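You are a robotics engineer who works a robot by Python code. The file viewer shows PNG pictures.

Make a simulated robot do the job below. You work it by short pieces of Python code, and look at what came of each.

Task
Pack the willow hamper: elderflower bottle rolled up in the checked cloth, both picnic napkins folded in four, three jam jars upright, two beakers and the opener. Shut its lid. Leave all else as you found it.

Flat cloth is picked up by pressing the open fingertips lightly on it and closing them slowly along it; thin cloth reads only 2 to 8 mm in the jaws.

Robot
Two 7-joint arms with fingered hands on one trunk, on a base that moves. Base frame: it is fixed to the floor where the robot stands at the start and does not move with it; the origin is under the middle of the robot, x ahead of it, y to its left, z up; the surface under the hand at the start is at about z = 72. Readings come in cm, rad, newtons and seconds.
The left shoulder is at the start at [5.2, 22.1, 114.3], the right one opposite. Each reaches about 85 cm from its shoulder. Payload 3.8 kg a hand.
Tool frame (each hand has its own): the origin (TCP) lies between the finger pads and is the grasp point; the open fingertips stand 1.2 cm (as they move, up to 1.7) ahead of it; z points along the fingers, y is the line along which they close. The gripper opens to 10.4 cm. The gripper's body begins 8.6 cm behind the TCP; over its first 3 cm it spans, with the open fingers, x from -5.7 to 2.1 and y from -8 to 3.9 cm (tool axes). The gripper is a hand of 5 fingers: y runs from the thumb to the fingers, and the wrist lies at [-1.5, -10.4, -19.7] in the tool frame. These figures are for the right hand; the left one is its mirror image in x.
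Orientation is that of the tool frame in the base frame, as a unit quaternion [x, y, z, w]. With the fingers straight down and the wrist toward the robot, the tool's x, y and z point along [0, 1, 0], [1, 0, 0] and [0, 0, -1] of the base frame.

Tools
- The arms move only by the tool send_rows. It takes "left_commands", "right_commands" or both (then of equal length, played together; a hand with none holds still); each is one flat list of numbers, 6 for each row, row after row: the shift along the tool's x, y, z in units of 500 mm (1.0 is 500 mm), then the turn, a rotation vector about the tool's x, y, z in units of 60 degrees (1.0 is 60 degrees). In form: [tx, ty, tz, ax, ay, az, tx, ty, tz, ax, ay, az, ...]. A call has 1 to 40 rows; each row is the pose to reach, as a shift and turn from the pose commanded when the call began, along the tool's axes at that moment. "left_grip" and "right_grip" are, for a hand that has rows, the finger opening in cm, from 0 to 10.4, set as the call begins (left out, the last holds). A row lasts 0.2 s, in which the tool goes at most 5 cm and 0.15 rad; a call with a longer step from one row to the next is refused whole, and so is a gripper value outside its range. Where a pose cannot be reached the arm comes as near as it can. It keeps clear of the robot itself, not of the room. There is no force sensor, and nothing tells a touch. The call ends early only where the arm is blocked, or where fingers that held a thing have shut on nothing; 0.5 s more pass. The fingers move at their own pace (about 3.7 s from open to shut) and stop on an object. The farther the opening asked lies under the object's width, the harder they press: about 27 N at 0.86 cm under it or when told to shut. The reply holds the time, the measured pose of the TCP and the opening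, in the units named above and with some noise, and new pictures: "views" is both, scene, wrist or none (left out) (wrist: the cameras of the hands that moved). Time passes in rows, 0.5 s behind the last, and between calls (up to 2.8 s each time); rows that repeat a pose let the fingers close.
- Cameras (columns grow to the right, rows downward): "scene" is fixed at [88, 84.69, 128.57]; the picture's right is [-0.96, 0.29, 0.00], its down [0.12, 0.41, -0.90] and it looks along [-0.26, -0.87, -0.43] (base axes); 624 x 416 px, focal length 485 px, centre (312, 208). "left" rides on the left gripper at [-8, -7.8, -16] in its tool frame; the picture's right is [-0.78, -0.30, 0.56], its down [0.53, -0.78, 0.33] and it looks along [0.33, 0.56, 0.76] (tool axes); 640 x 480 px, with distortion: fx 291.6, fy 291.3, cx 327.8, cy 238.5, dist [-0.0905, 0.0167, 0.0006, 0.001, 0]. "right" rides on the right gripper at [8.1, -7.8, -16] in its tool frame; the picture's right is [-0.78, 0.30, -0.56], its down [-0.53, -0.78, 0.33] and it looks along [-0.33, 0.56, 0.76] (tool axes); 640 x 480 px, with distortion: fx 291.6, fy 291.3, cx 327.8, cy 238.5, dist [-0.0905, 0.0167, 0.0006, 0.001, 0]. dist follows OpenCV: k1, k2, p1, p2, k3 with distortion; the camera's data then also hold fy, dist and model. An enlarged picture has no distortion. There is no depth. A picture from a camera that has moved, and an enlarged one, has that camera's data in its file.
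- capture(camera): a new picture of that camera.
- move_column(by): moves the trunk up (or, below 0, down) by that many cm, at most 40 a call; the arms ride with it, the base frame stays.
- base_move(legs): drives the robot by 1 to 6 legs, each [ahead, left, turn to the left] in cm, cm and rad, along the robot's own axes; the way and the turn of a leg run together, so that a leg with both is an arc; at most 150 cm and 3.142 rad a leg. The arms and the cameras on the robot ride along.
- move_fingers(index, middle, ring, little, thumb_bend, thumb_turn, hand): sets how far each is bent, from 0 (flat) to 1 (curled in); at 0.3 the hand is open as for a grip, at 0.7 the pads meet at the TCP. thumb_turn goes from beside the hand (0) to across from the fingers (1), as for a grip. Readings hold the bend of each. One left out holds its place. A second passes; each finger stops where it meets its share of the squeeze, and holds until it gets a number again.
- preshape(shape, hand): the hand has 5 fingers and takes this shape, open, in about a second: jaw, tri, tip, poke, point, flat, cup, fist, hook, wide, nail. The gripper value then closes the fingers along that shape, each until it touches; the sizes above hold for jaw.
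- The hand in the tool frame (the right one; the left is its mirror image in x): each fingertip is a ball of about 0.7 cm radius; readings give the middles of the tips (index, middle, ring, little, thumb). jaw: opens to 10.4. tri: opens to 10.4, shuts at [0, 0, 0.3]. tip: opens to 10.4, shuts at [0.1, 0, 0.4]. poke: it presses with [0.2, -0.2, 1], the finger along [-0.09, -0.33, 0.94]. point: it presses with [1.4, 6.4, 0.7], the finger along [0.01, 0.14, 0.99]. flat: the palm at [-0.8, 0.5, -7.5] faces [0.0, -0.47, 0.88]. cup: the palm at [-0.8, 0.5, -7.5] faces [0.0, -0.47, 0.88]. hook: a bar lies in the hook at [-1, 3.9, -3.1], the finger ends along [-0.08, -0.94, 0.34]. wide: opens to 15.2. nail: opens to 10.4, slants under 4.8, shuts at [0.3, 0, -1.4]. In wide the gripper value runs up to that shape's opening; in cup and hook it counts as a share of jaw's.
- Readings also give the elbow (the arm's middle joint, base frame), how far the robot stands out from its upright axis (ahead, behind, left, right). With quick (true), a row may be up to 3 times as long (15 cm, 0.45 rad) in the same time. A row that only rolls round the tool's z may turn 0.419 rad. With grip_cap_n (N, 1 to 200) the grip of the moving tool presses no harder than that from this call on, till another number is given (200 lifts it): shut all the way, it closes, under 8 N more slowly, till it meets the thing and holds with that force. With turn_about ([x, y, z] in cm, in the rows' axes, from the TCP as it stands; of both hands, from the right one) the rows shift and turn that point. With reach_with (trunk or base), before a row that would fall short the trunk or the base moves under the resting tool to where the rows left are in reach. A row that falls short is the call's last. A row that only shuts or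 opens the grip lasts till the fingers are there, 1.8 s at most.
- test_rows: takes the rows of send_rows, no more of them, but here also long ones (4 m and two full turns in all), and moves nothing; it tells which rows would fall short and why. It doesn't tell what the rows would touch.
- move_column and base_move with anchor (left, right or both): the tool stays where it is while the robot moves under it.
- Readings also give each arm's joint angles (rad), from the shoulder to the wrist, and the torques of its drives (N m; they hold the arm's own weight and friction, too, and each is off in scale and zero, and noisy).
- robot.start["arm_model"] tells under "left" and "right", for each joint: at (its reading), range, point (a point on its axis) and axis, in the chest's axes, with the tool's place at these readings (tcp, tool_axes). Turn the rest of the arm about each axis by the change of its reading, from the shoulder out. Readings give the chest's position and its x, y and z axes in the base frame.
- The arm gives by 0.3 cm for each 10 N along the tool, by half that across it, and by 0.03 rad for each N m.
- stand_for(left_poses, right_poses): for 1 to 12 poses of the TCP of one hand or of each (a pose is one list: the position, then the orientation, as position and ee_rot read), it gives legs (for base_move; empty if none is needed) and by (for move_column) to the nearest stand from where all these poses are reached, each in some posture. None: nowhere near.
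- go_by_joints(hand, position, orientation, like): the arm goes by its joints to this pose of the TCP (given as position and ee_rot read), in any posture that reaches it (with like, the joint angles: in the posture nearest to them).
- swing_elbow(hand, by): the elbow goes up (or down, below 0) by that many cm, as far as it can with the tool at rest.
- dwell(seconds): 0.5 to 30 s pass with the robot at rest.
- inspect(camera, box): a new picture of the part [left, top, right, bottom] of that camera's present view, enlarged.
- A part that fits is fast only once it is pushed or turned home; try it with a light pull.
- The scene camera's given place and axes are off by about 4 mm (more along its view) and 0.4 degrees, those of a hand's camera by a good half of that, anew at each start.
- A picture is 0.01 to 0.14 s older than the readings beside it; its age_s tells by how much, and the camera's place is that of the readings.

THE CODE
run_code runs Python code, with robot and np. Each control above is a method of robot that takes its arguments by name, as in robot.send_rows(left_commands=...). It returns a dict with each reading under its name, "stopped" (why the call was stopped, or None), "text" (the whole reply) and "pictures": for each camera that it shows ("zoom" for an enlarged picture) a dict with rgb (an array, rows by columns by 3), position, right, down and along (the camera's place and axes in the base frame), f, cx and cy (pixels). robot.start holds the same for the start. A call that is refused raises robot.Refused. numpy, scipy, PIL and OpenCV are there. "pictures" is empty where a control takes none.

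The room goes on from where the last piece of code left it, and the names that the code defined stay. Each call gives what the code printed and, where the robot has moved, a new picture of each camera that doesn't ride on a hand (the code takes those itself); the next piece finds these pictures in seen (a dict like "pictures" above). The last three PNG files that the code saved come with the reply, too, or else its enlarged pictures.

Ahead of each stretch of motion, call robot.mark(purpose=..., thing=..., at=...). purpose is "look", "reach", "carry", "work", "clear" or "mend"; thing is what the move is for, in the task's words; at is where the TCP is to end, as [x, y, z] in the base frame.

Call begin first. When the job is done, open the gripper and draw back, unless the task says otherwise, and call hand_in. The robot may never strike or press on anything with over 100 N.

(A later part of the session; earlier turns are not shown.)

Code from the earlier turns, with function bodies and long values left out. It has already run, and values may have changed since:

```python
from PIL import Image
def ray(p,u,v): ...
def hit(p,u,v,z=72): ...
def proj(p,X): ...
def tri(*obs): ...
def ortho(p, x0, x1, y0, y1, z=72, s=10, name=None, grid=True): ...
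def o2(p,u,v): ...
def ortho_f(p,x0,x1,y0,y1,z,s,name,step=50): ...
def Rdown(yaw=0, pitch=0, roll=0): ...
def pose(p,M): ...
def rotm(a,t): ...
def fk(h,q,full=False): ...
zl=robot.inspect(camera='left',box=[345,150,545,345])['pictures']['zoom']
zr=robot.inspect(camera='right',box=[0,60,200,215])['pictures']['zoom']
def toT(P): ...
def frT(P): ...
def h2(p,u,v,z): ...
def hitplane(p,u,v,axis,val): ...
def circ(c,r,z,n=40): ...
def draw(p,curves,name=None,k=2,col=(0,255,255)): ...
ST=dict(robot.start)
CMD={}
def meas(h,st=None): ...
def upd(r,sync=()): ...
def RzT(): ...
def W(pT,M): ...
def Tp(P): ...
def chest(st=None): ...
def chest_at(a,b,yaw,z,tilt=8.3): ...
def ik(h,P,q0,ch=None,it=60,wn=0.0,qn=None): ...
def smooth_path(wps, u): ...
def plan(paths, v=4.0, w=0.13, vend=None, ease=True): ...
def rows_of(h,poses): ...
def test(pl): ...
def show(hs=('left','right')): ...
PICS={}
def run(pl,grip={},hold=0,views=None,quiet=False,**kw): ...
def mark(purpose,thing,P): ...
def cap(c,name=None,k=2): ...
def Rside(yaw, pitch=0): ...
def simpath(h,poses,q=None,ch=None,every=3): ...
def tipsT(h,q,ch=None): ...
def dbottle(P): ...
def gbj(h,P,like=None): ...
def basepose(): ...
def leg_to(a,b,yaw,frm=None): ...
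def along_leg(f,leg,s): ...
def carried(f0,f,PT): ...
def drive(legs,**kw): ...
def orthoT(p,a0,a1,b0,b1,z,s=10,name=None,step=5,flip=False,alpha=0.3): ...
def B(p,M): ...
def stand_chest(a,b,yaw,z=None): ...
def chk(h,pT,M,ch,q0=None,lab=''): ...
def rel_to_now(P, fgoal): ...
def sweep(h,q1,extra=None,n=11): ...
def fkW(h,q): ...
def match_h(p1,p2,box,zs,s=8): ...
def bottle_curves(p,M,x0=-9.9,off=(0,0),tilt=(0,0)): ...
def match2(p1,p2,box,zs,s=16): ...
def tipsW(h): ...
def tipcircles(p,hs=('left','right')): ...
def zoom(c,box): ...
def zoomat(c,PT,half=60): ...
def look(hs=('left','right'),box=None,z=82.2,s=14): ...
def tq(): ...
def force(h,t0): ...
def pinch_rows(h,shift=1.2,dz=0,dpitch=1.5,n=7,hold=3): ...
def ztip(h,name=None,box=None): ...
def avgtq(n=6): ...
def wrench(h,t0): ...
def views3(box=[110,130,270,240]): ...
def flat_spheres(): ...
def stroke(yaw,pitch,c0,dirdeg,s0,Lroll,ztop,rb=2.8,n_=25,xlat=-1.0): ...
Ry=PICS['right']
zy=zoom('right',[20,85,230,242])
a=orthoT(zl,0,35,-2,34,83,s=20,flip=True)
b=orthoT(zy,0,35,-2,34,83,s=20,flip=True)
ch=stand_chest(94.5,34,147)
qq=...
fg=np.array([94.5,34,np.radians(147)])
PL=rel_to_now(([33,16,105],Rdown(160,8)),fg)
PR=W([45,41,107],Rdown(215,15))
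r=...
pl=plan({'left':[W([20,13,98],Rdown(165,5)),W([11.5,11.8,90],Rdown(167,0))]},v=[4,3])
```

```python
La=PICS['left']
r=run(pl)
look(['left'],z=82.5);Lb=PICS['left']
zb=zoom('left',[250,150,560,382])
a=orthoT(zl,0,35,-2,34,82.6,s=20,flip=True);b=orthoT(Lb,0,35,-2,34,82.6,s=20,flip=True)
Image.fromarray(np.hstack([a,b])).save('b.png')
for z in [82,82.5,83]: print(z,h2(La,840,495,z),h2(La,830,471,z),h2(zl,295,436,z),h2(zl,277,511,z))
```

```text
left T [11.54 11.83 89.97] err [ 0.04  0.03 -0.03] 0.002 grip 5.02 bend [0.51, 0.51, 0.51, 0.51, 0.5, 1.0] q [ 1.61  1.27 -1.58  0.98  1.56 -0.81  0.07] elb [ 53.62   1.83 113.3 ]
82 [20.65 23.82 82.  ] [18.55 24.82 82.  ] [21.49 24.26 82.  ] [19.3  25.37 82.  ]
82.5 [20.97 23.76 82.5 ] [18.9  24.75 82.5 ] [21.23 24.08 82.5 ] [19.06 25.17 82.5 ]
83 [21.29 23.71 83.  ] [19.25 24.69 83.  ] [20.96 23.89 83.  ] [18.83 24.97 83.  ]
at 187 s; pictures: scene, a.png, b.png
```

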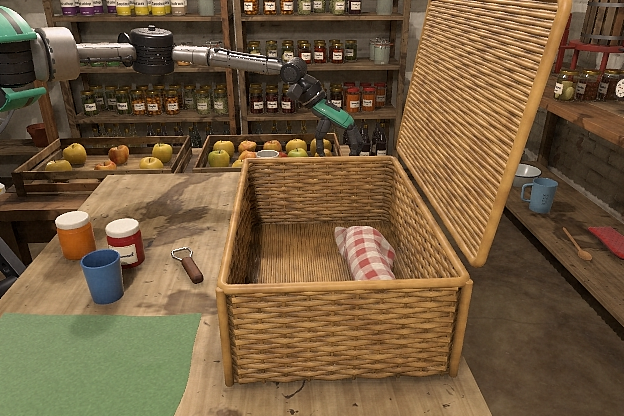

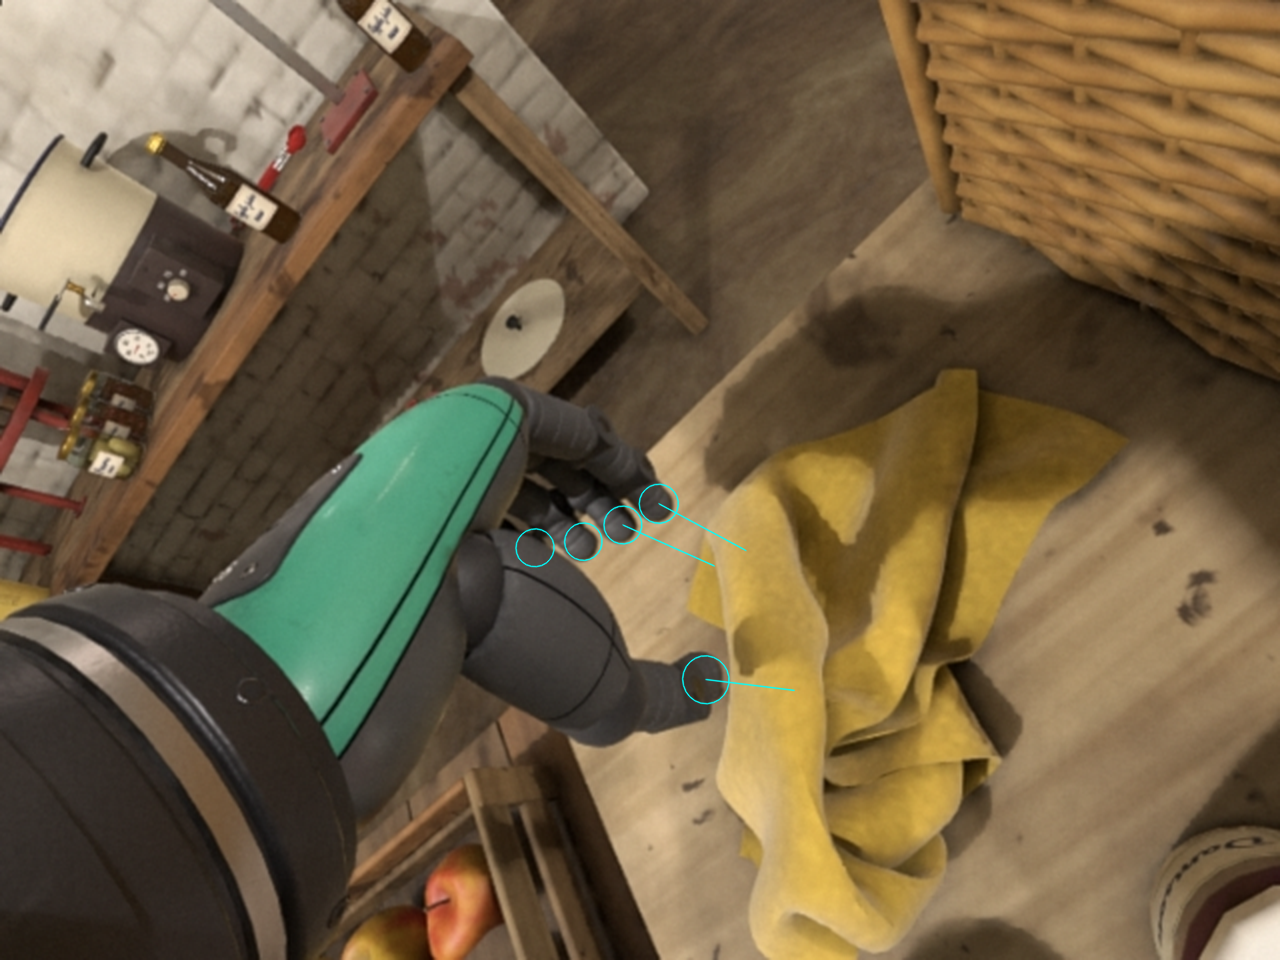

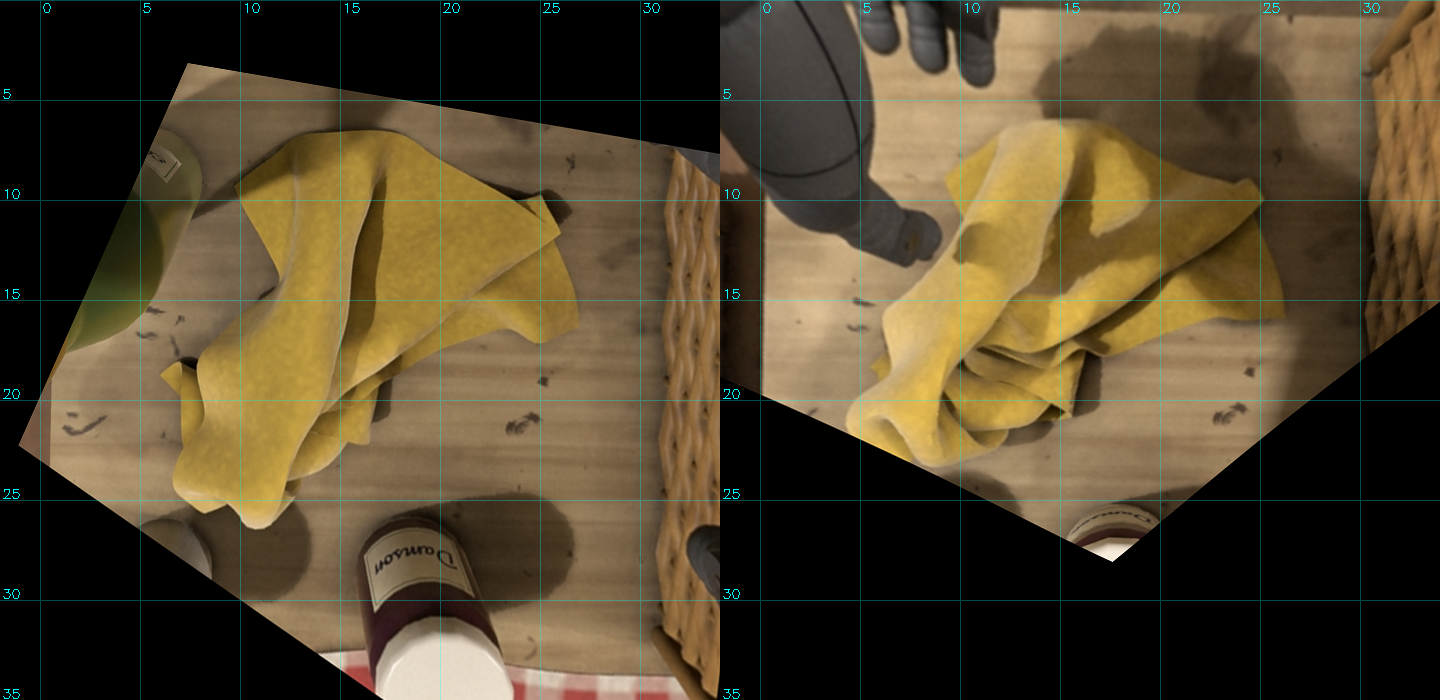

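```python
CMD['left']=meas('left');t0=tq()
ML=Rdown(167,0.3)
pl=plan({'left':[W([9.4,11.6,85.5],ML),W([9.4,11.7,83.3],ML)]},v=[2,0.8]);test(pl)
r=run(pl,grip={'left':4.4});print(force('left',t0),ST['left_fingertips'])
look(['left'],z=82.5)
```

```text
7 rows: every row is in reach
left T [ 9.36 11.6  83.58] err [-0.04 -0.1   0.28] 0.006 grip 4.46 bend [0.53, 0.53, 0.53, 0.53, 0.52, 1.0] q [ 1.47  1.09 -1.6   0.67  1.77 -0.68 -0.13] elb [ 51.4    6.24 110.59]
[-3.26  1.32  1.03] [[-0.64, 2.88, 0.37], [1.14, 2.88, 0.46], [2.77, 3.02, -0.02], [4.21, 3.04, -1.22], [-0.01, -3.04, 0.34]]
at 189 s; pictures: scene, a.png
```

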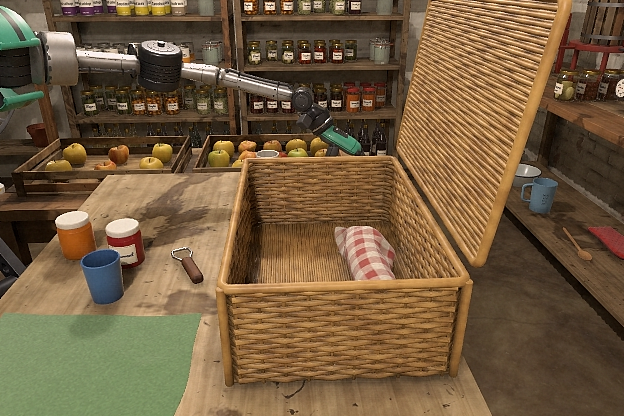

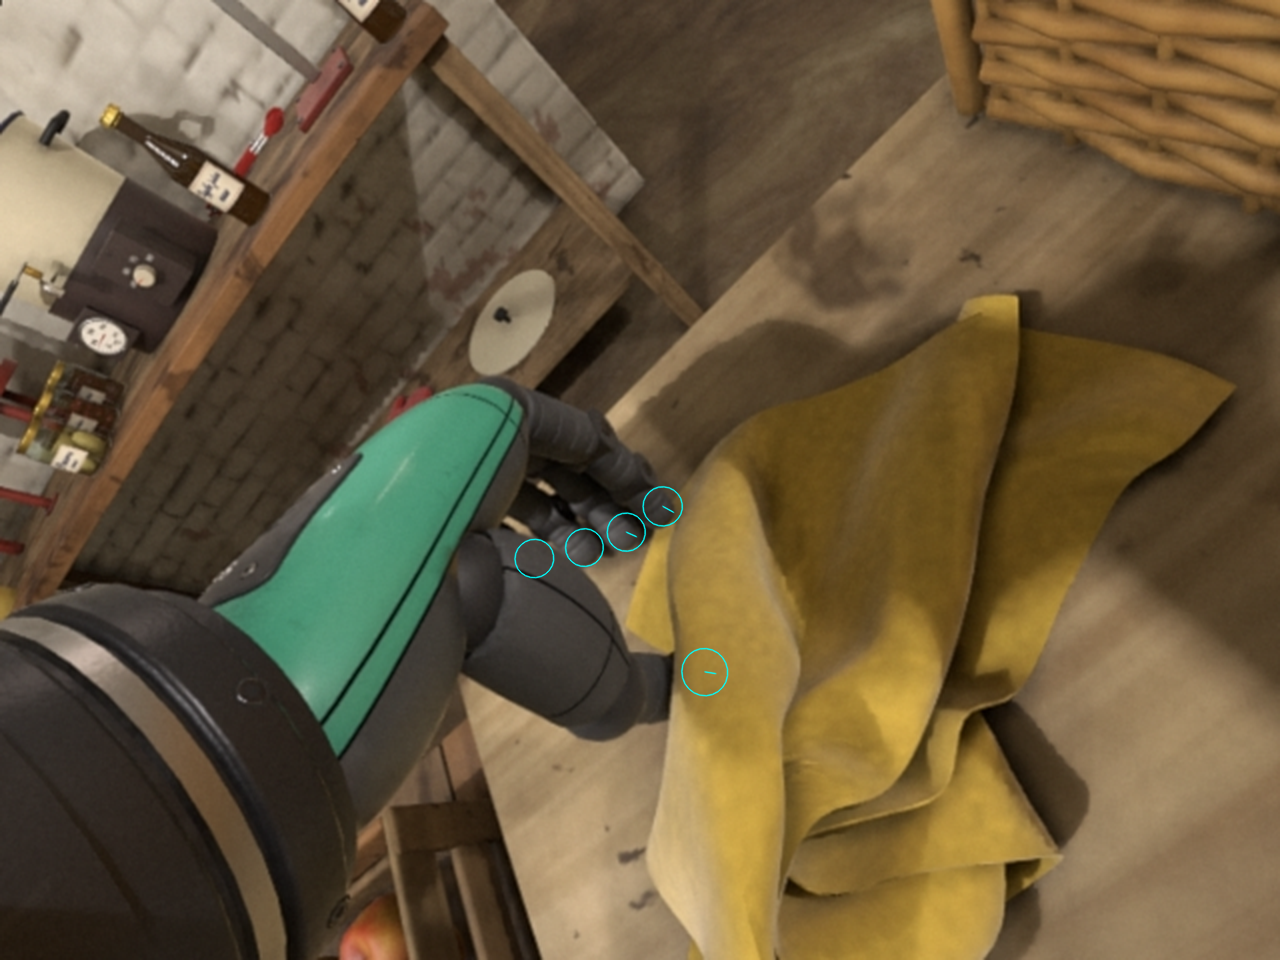

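```python
def close_on(hs,rows=10):
    sav={h:CMD[h] for h in hs}
    r=run({h:[CMD[h]]*rows for h in hs},grip={h:0 for h in hs},quiet=True)
    if r['stopped'] and max(ST[h+'_grip_width'] for h in hs)>0.3:
        r=run({h:[sav[h]]*5 for h in hs},grip={h:0 for h in hs},quiet=True)
    for h in hs:
        t=np.array(ST[h+'_fingertips']);print(h,'gap',(t[0,1]-t[4,1]).round(2),(t[1,1]-t[4,1]).round(2),t.tolist())
    show(hs)
CMD0=CMD['left']
r=run({'left':[W([9.4,11.7,83.2],ML)]*9},grip={'left':0})
print(ST['left_fingertips']);ztip('left','a.png',[240,190,480,380])
```

```text
left T [ 9.41 11.62 83.66] err [ 0.01 -0.08  0.46] 0.005 grip 0.0 bend [0.69, 0.72, 0.72, 0.71, 0.7, 1.0] q [ 1.48  1.09 -1.6   0.66  1.77 -0.69 -0.13] elb [ 51.37   6.35 110.49]
[[-0.68, 0.42, 0.51], [1.11, 0.11, 0.29], [2.79, -0.05, -0.02], [4.31, 0.18, -1.14], [0.07, -0.89, 0.43]]
at 192 s; pictures: scene, a.png
```

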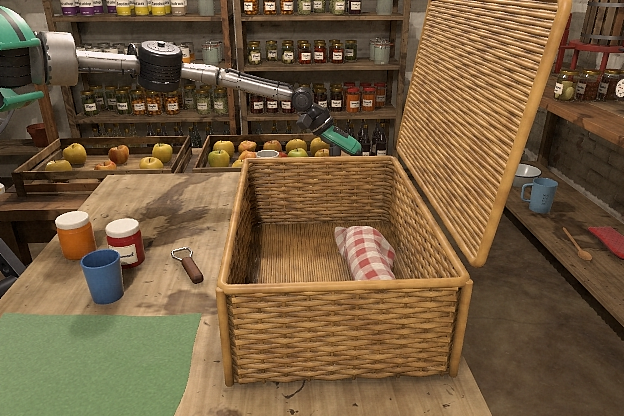

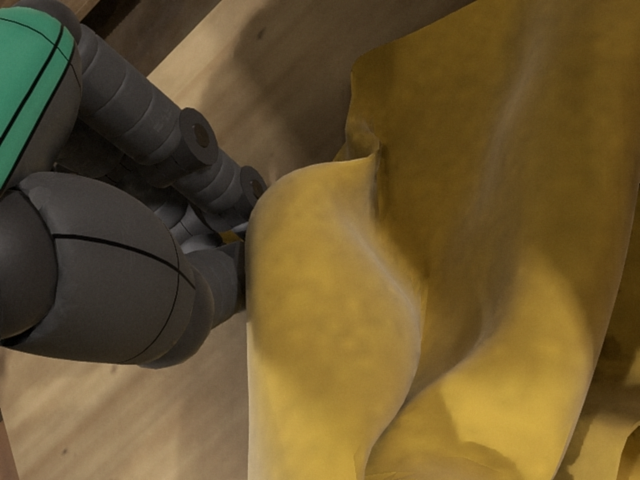

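```python
mark('carry','yellow napkin',frT([36,12,133]))
pl=plan({'left':[W([10.3,12,89],ML),W([12.5,12.5,100],Rdown(167,8))]},v=[1.5,3])
r=run(pl);t=np.array(ST['left_fingertips']);print(t.tolist())
cap('left','a.png');zs=zoom('scene',[230,0,470,200]);draw(zs,[],'c.png',k=2)
```

```text
left T [ 12.46  12.48 100.01] err [-0.04 -0.02  0.01] 0.003 grip 0.0 bend [0.68, 0.72, 0.72, 0.71, 0.71, 1.0] q [ 1.75  1.42 -1.5   1.23  1.39 -0.9   0.21] elb [ 56.22  -1.48 114.91]
[[-0.71, 0.48, 0.49], [1.15, -0.02, 0.28], [2.79, -0.05, -0.02], [4.31, 0.18, -1.14], [0.17, -0.3, 0.18]]
at 196 s; pictures: scene, a.png, c.png
```

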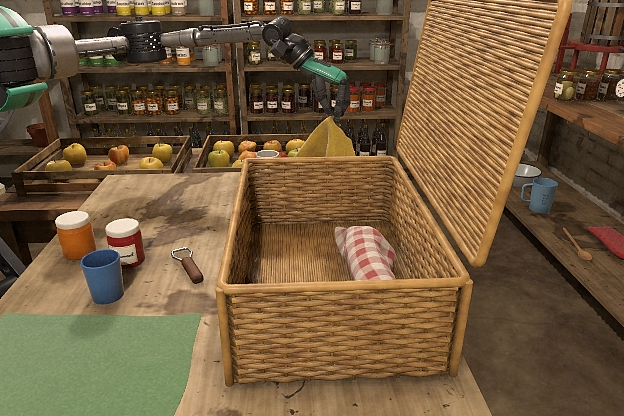

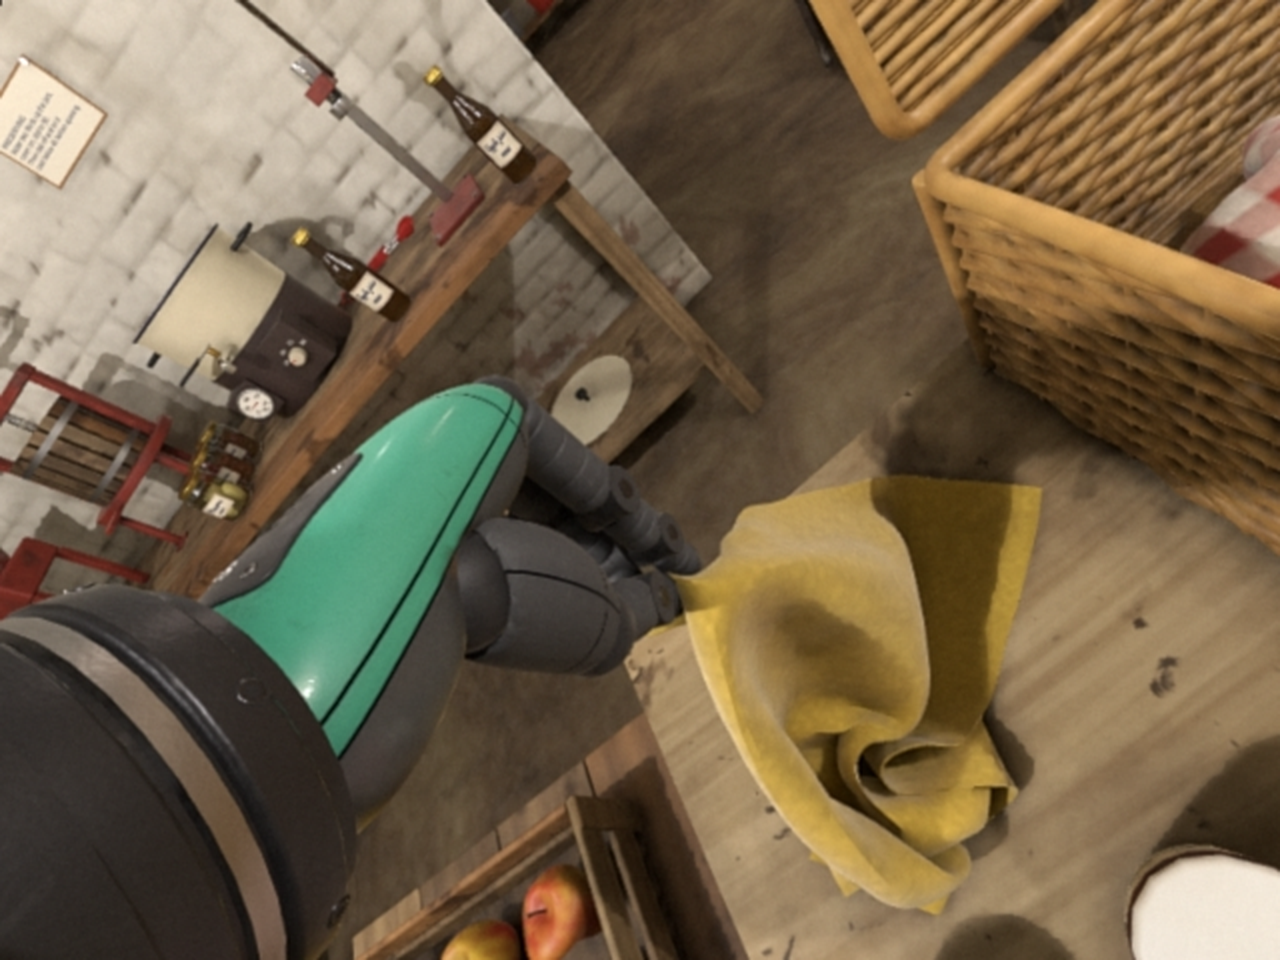

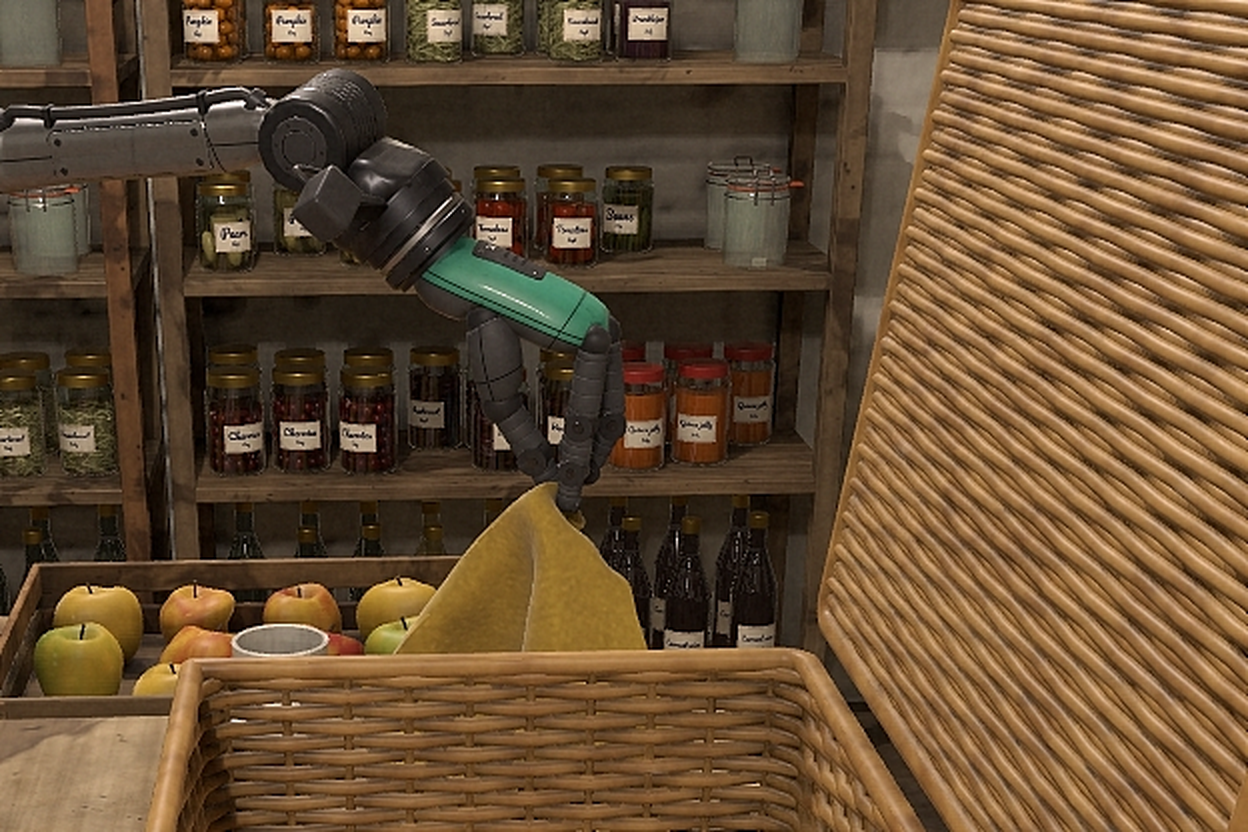

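```python
pl=plan({'left':[W([15,13,113],Rdown(167,18)),W([18,13,127],Rdown(167,32)),W([24,12.5,133],Rdown(165,40)),W([36,12,133],Rdown(160,40))]},v=[3,3,3,2.5]);test(pl)
r=run(pl);print(ST['left_fingertips'])
cap('left','a.png');zs=zoom('scene',[120,0,400,200]);draw(zs,[],'c.png',k=2)
```

```text
19 rows: every row is in reach
left T [ 35.93  12.05 132.99] err [-0.07  0.05 -0.01] 0.006 grip 0.0 bend [0.68, 0.72, 0.72, 0.71, 0.71, 1.0] q [ 2.33  1.81 -1.09  2.01  1.4  -1.36  0.33] elb [ 65.76  -8.44 112.79]
[[-0.71, 0.48, 0.49], [1.15, -0.02, 0.28], [2.79, -0.05, -0.02], [4.31, 0.18, -1.14], [0.17, -0.3, 0.18]]
at 202 s; pictures: scene, a.png, c.png
```

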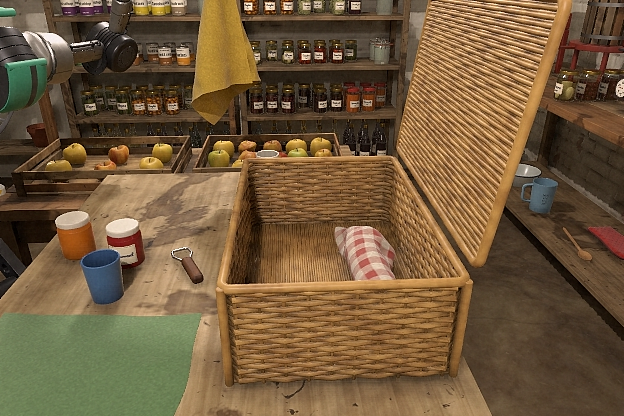

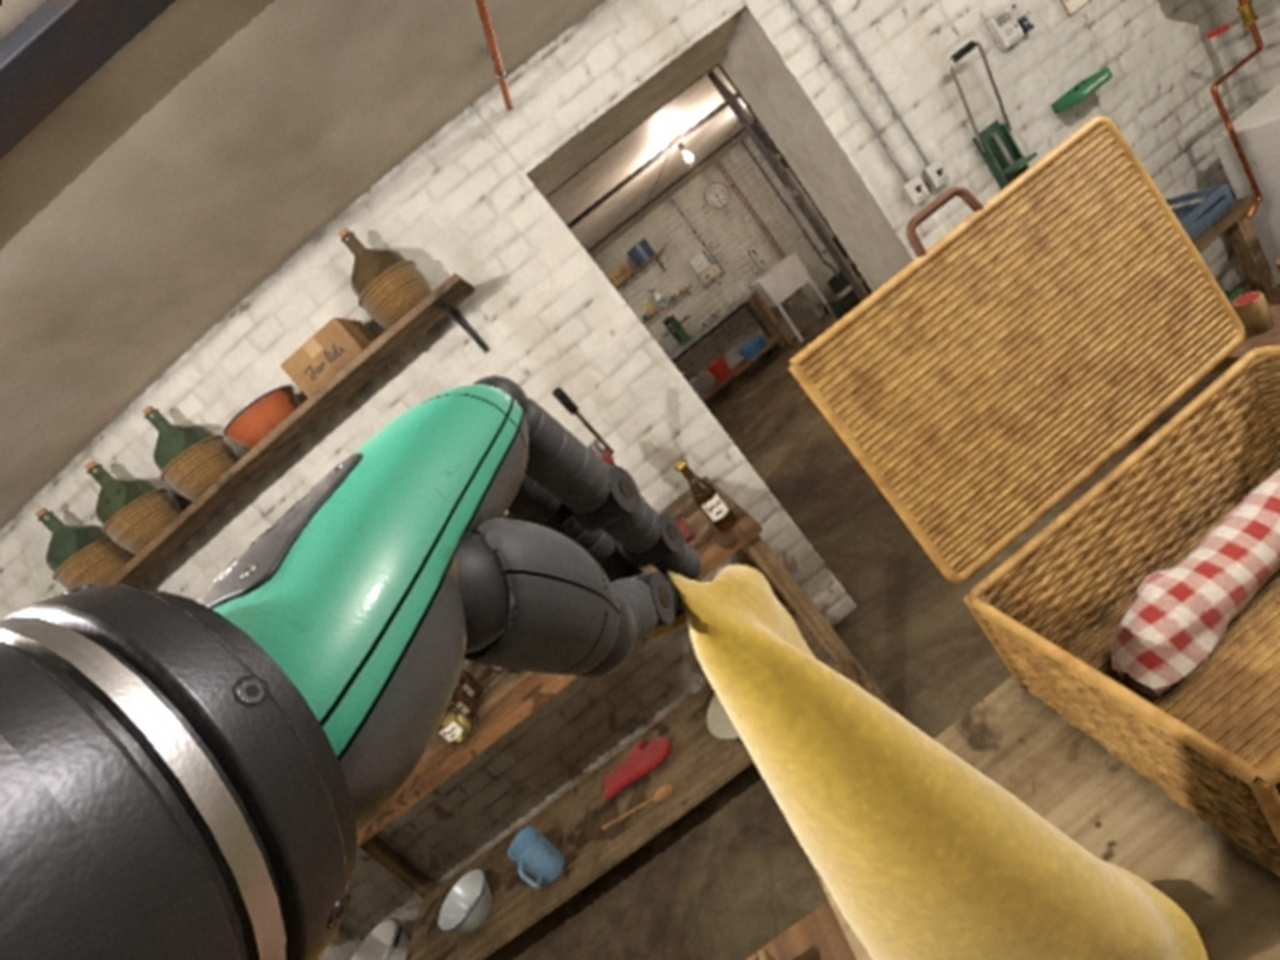

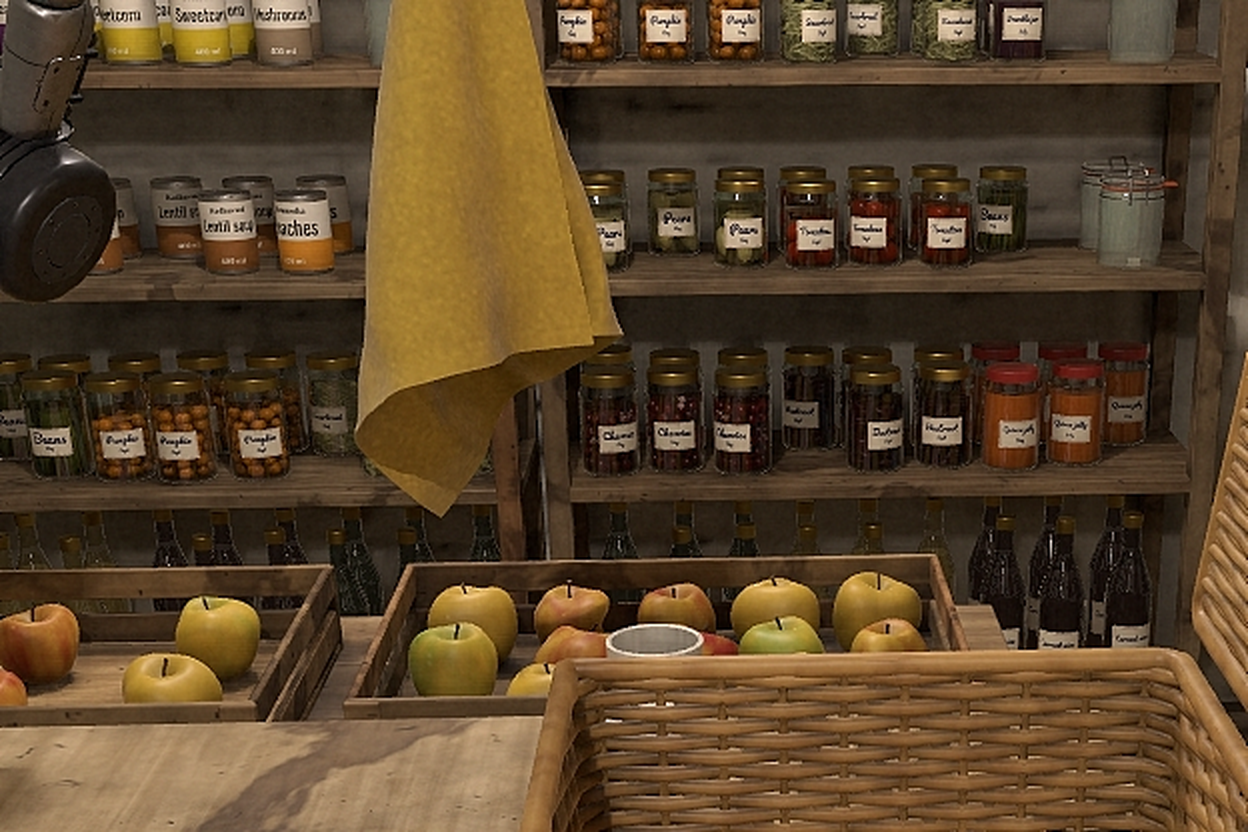

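```python
qq=np.array(ST['left_joint angles']);f0=basepose();lg=leg_to(106,33.5,192)
for s in np.linspace(0,1,6):
    f=along_leg(f0,lg,s);qq,e_,a_,J=ik('left',meas('left'),qq,stand_chest(f[0],f[1],np.degrees(f[2])));print(f,qq,round(e_,2),J[3])
r=drive([lg],anchor='left');show();print(ST['left_fingertips'])
cap('right','a.png');zs=zoom('scene',[120,0,400,200]);draw(zs,[],'c.png',k=2)
```

```text
[94.26 34.18  2.57] [ 2.33  1.8  -1.1   2.    1.39 -1.34  0.33] 0.0 [ 66.11  -8.51 112.93]
[96.51 33.3   2.72] [ 2.25  1.59 -1.21  1.9   1.36 -1.17  0.39] 0.0 [ 70.16 -11.2  116.29]
[98.86 32.79  2.88] [ 2.19  1.33 -1.28  1.76  1.34 -1.03  0.41] 0.0 [ 73.65 -12.06 119.37]
[101.27  32.65   3.04] [ 2.14  1.06 -1.32  1.55  1.36 -0.91  0.37] 0.0 [ 76.84 -11.16 121.83]
[103.67  32.89   3.19] [ 2.1   0.75 -1.32  1.28  1.43 -0.81  0.25] 0.0 [ 79.82  -8.39 123.58]
[106.    33.5    3.35] [ 2.07  0.4  -1.28  0.9   1.57 -0.76 -0.  ] 0.0 [ 82.47  -3.07 124.7 ]
base [106.16  33.41] 191.9 None [76.0, 38.0, 39.0, 58.0] grips 0.0 6.8
left T [ 36.01  12.04 133.03] err [0. 0. 0.] 0.000 grip 0.0 bend [0.68, 0.72, 0.72, 0.71, 0.71, 1.0] q [ 2.06  0.43 -1.29  0.96  1.55 -0.76  0.04] elb [ 82.3   -3.99 124.79]
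right T [ 57.92  49.72 106.96] err [0. 0. 0.] 0.000 grip 6.8 bend [0.44, 0.44, 0.44, 0.45, 0.44, 0.99] q [ 1.76  1.67 -1.27  2.45  1.28 -1.06  0.73] elb [ 90.44  82.6  115.39]
[[-0.71, 0.48, 0.49], [1.15, -0.02, 0.28], [2.79, -0.05, -0.02], [4.31, 0.18, -1.14], [0.17, -0.3, 0.18]]
at 211 s; pictures: scene, a.png, c.png
```

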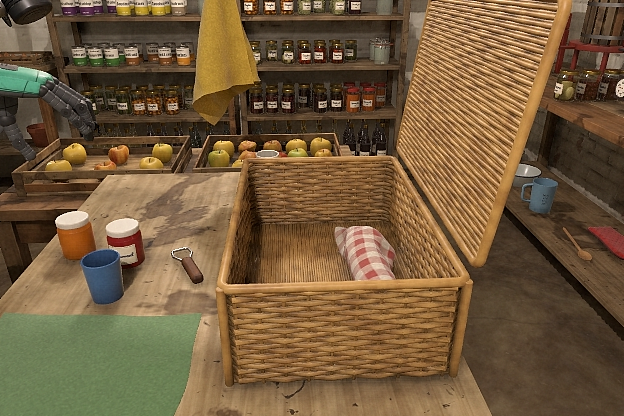

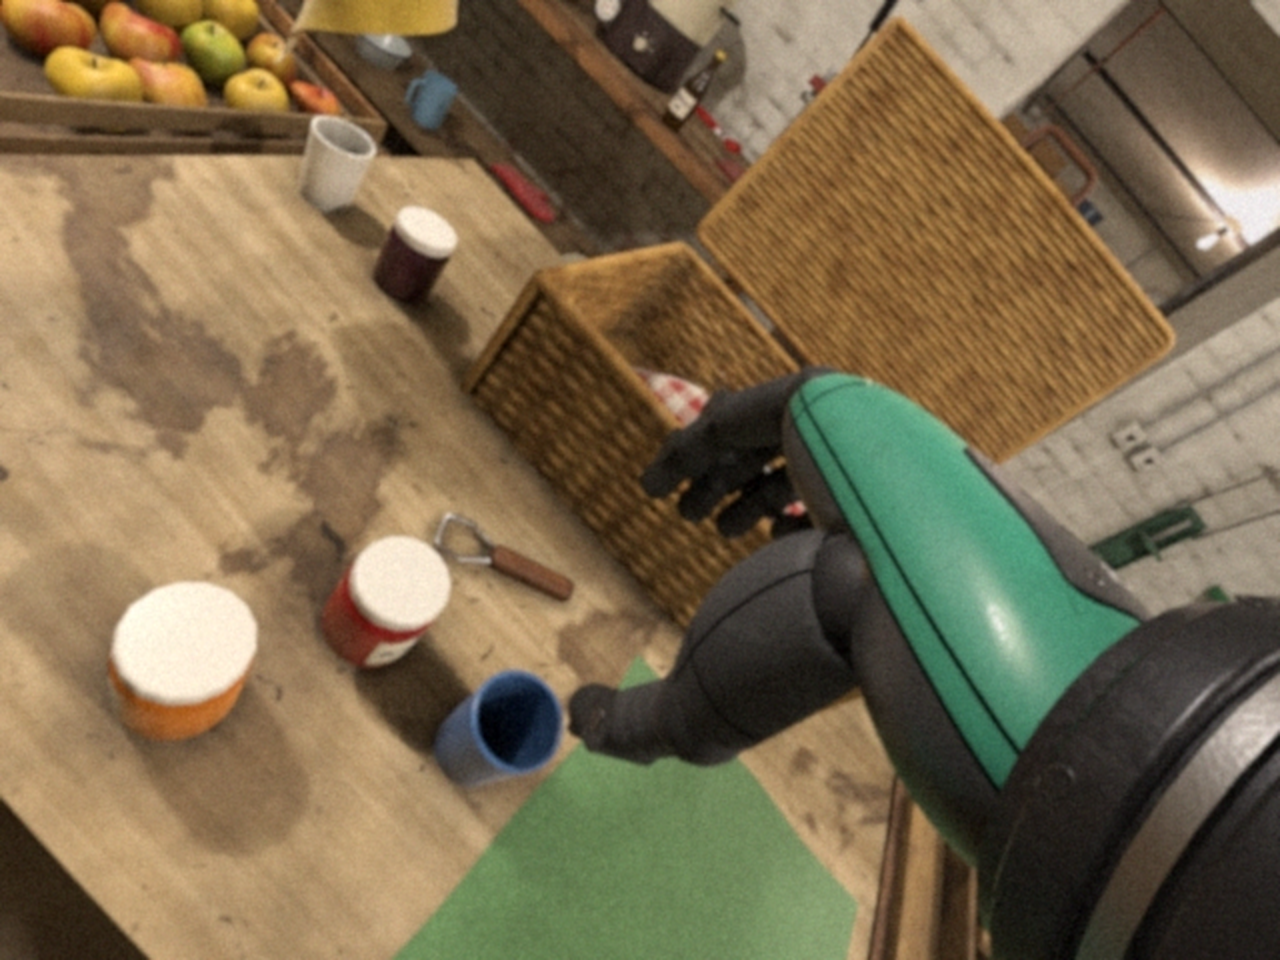

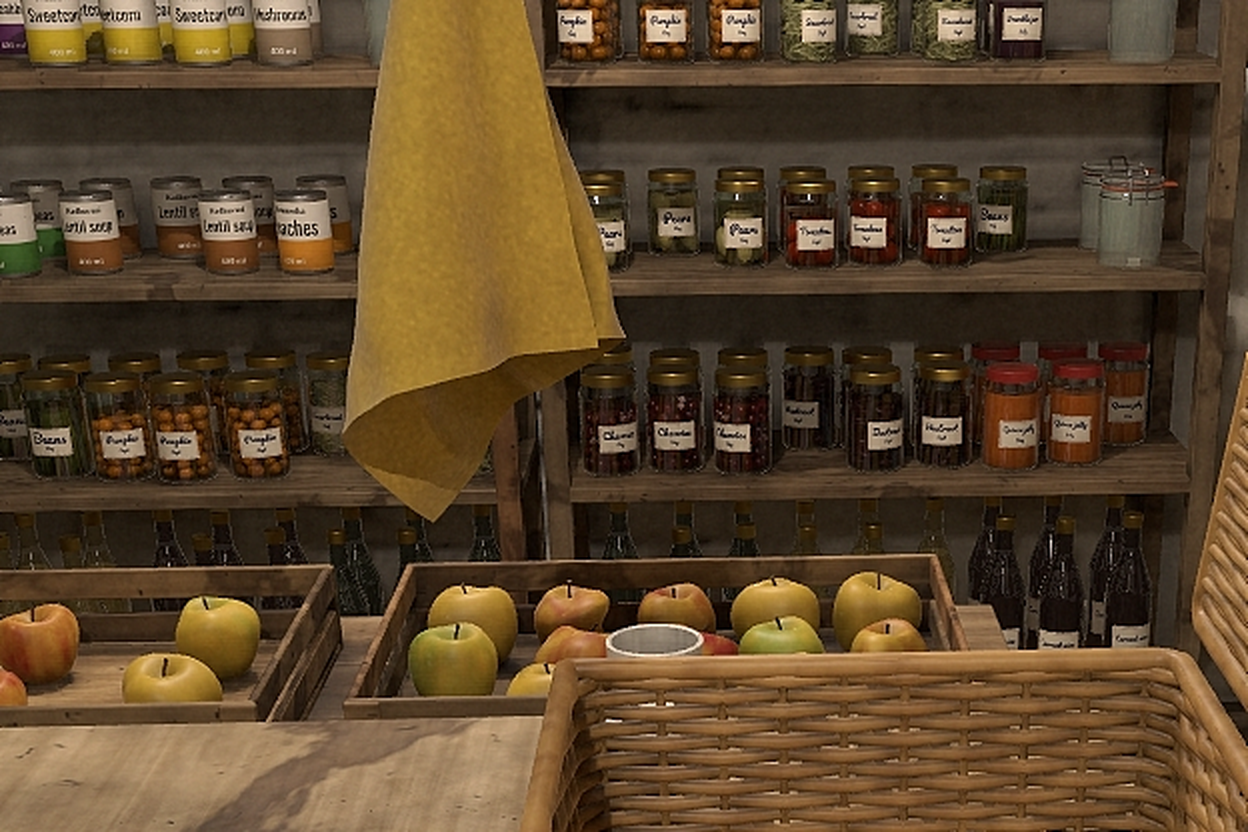

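```python
print(Rdown(200,10,45),Rdown(200,10,-45))
PL=W([53,7,128],Rdown(108,35))
def Rr_(yaw,pitch,roll): return Rdown(yaw,pitch,roll)
for roll in (45,-45): print(roll,Rdown(200,10,roll)[:,2])
```

```text
[[ 0.36 -0.93  0.13]
 [-0.62 -0.34 -0.71]
 [ 0.7   0.17 -0.7 ]] [[ 0.13 -0.93 -0.36]
 [-0.71 -0.34  0.62]
 [-0.7   0.17 -0.7 ]]
45 [ 0.13 -0.71 -0.7 ]
-45 [-0.36  0.62 -0.7 ]
at 211 s; pictures: none, as the robot has not moved
```

```python
CMD['right']=meas('right');CMD['left']=meas('left')
PR=W([49,33,101],Rdown(205,10,48))
pl=plan({'left':[PL],'right':[PR]},v=2.5,w=0.1);test(pl)
simpath('left',pl['left'],every=20);simpath('right',pl['right'],every=20)
mark('reach','yellow napkin',frT([49,14,101]))
r=run(pl,grip={'right':6.0})
Rc=cap('right','a.png');zs=zoom('scene',[40,0,340,200]);draw(zs,[],'c.png',k=2);Lc=cap('left','b.png')
```

```text
11 rows: every row is in reach
0 [ 2.05  0.45 -1.27  0.98  1.58 -0.77 -0.  ] 0.0 0.00 elb [ 82.54  -4.58 124.4 ] wr [ 55.28   2.92 141.28]
10 [ 1.84  0.62 -0.89  0.92  2.29 -1.53 -0.87] 0.0 0.00 elb [ 84.62  -9.3  119.42] wr [ 57.71 -12.37 138.15]
0 [ 1.75  1.65 -1.28  2.44  1.29 -1.04  0.74] 0.0 0.00 elb [ 90.05  82.5  115.36] wr [ 70.84  56.88 123.06]
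10 [ 1.46  1.14 -1.36  1.81  2.   -0.51  0.34] 0.0 0.00 elb [ 77.01  75.6  111.33] wr [ 53.61  52.43 111.08]
left T [ 53.02   6.93 127.98] err [ 0.02 -0.07 -0.02] 0.006 grip 0.0 bend [0.69, 0.72, 0.72, 0.71, 0.71, 1.0] q [ 1.83  0.62 -0.88  0.92  2.28 -1.54 -0.87] elb [ 84.49  -9.25 119.29]
right T [ 48.93  32.97 101.03] err [-0.07 -0.03  0.03] 0.003 grip 5.97 bend [0.47, 0.47, 0.47, 0.47, 0.48, 1.0] q [ 1.42  1.13 -1.31  1.81  1.97 -0.53  0.36] elb [ 76.97  75.56 110.91]
at 218 s; pictures: scene, a.png, c.png, b.png
```

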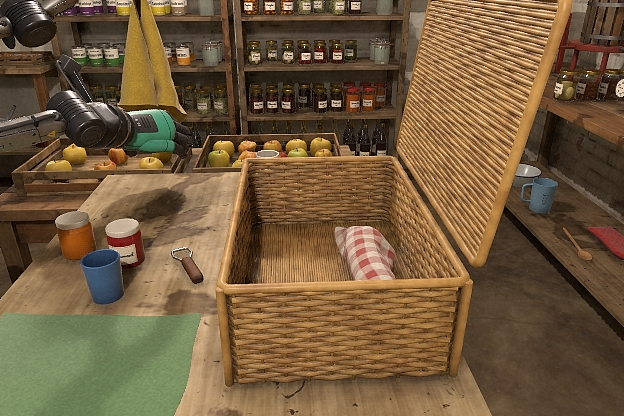

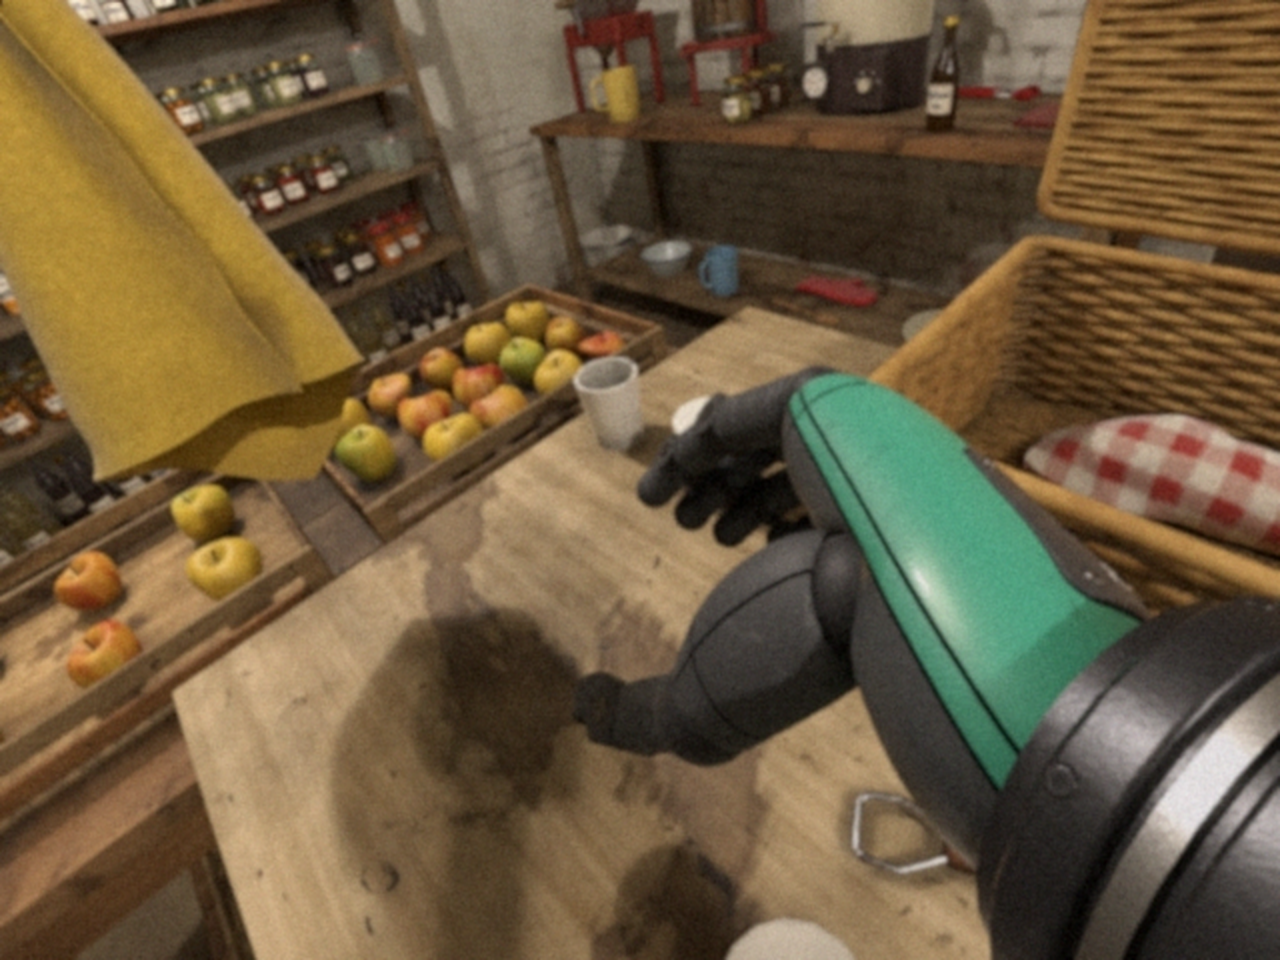

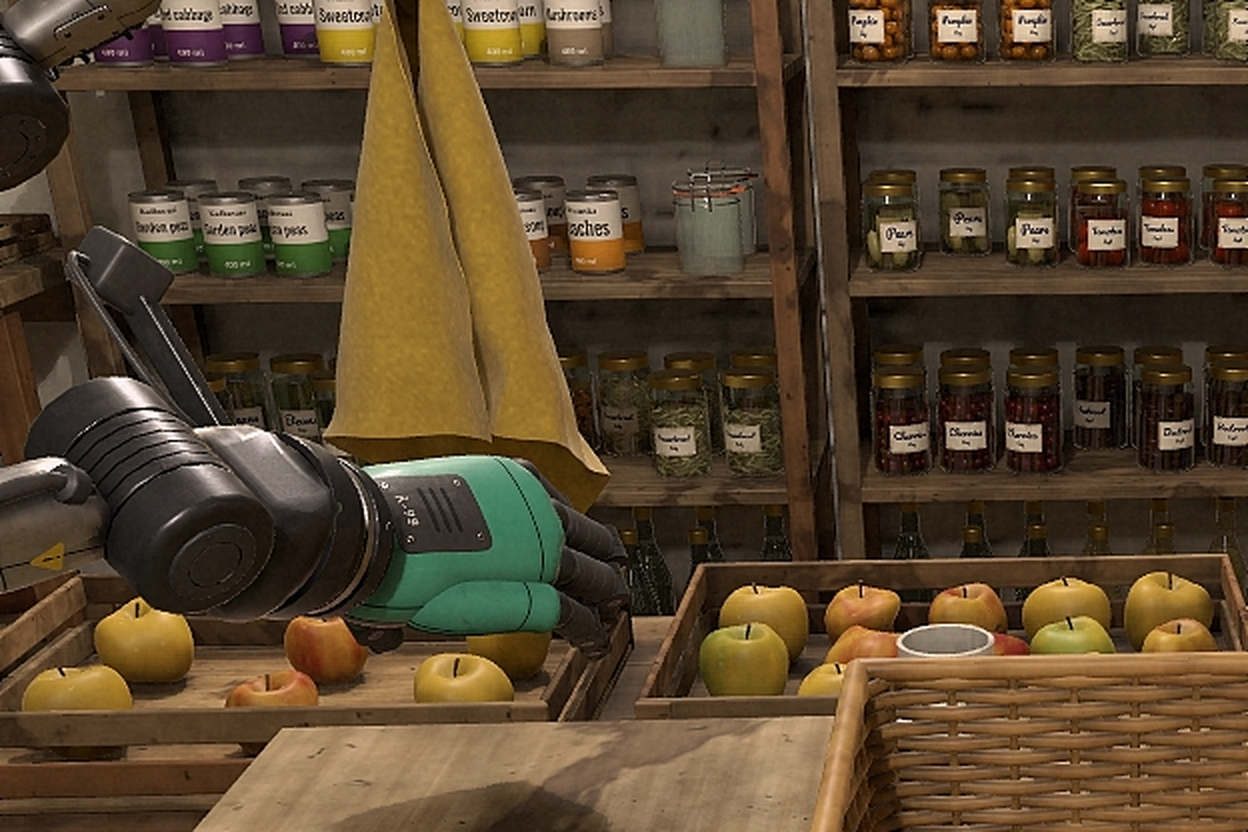

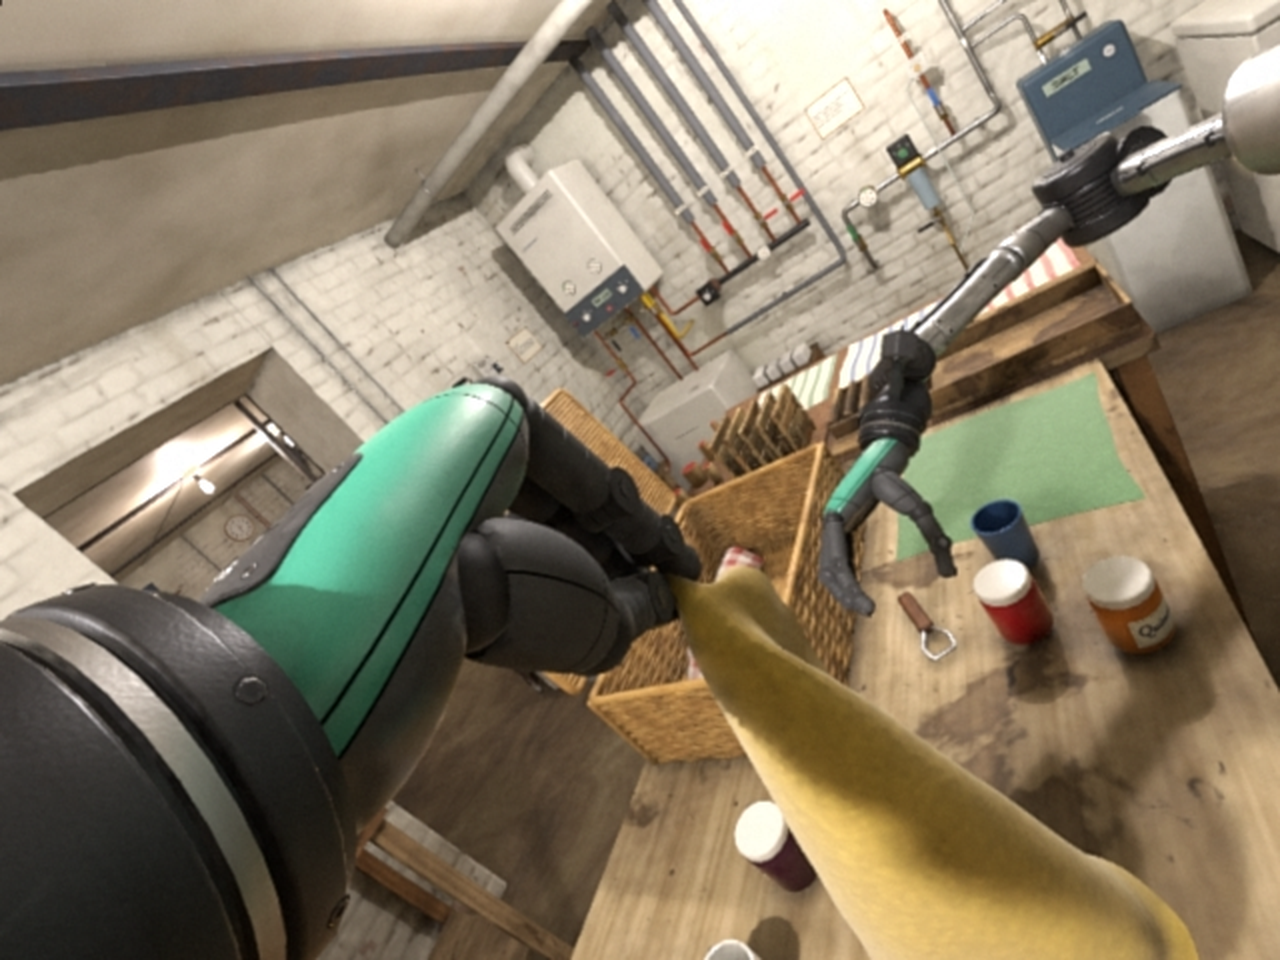

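```python
z1=zoom('right',[20,120,220,270]);z2=zoom('scene',[110,60,200,130])
draw(z1,[],'a.png',k=2);draw(z2,[],'b.png',k=2)
for n_,(a,b) in {'C2':((302,389),(492,441)),'left fold':((97,477),(324,436)),'right fold':((360,358),(610,477))}.items():
    X,e_=tri(o2(Rc,*a),o2(zs,*b));print(n_,toT(X),e_)
```

```text
C2 [ 52.3   11.   103.06] [0.16, 0.16]
left fold [ 62.98   5.1  101.99] [0.02, 0.02]
right fold [47.46  3.75 99.68] [0.69, 0.69]
at 221 s; pictures: a.png, b.png
```

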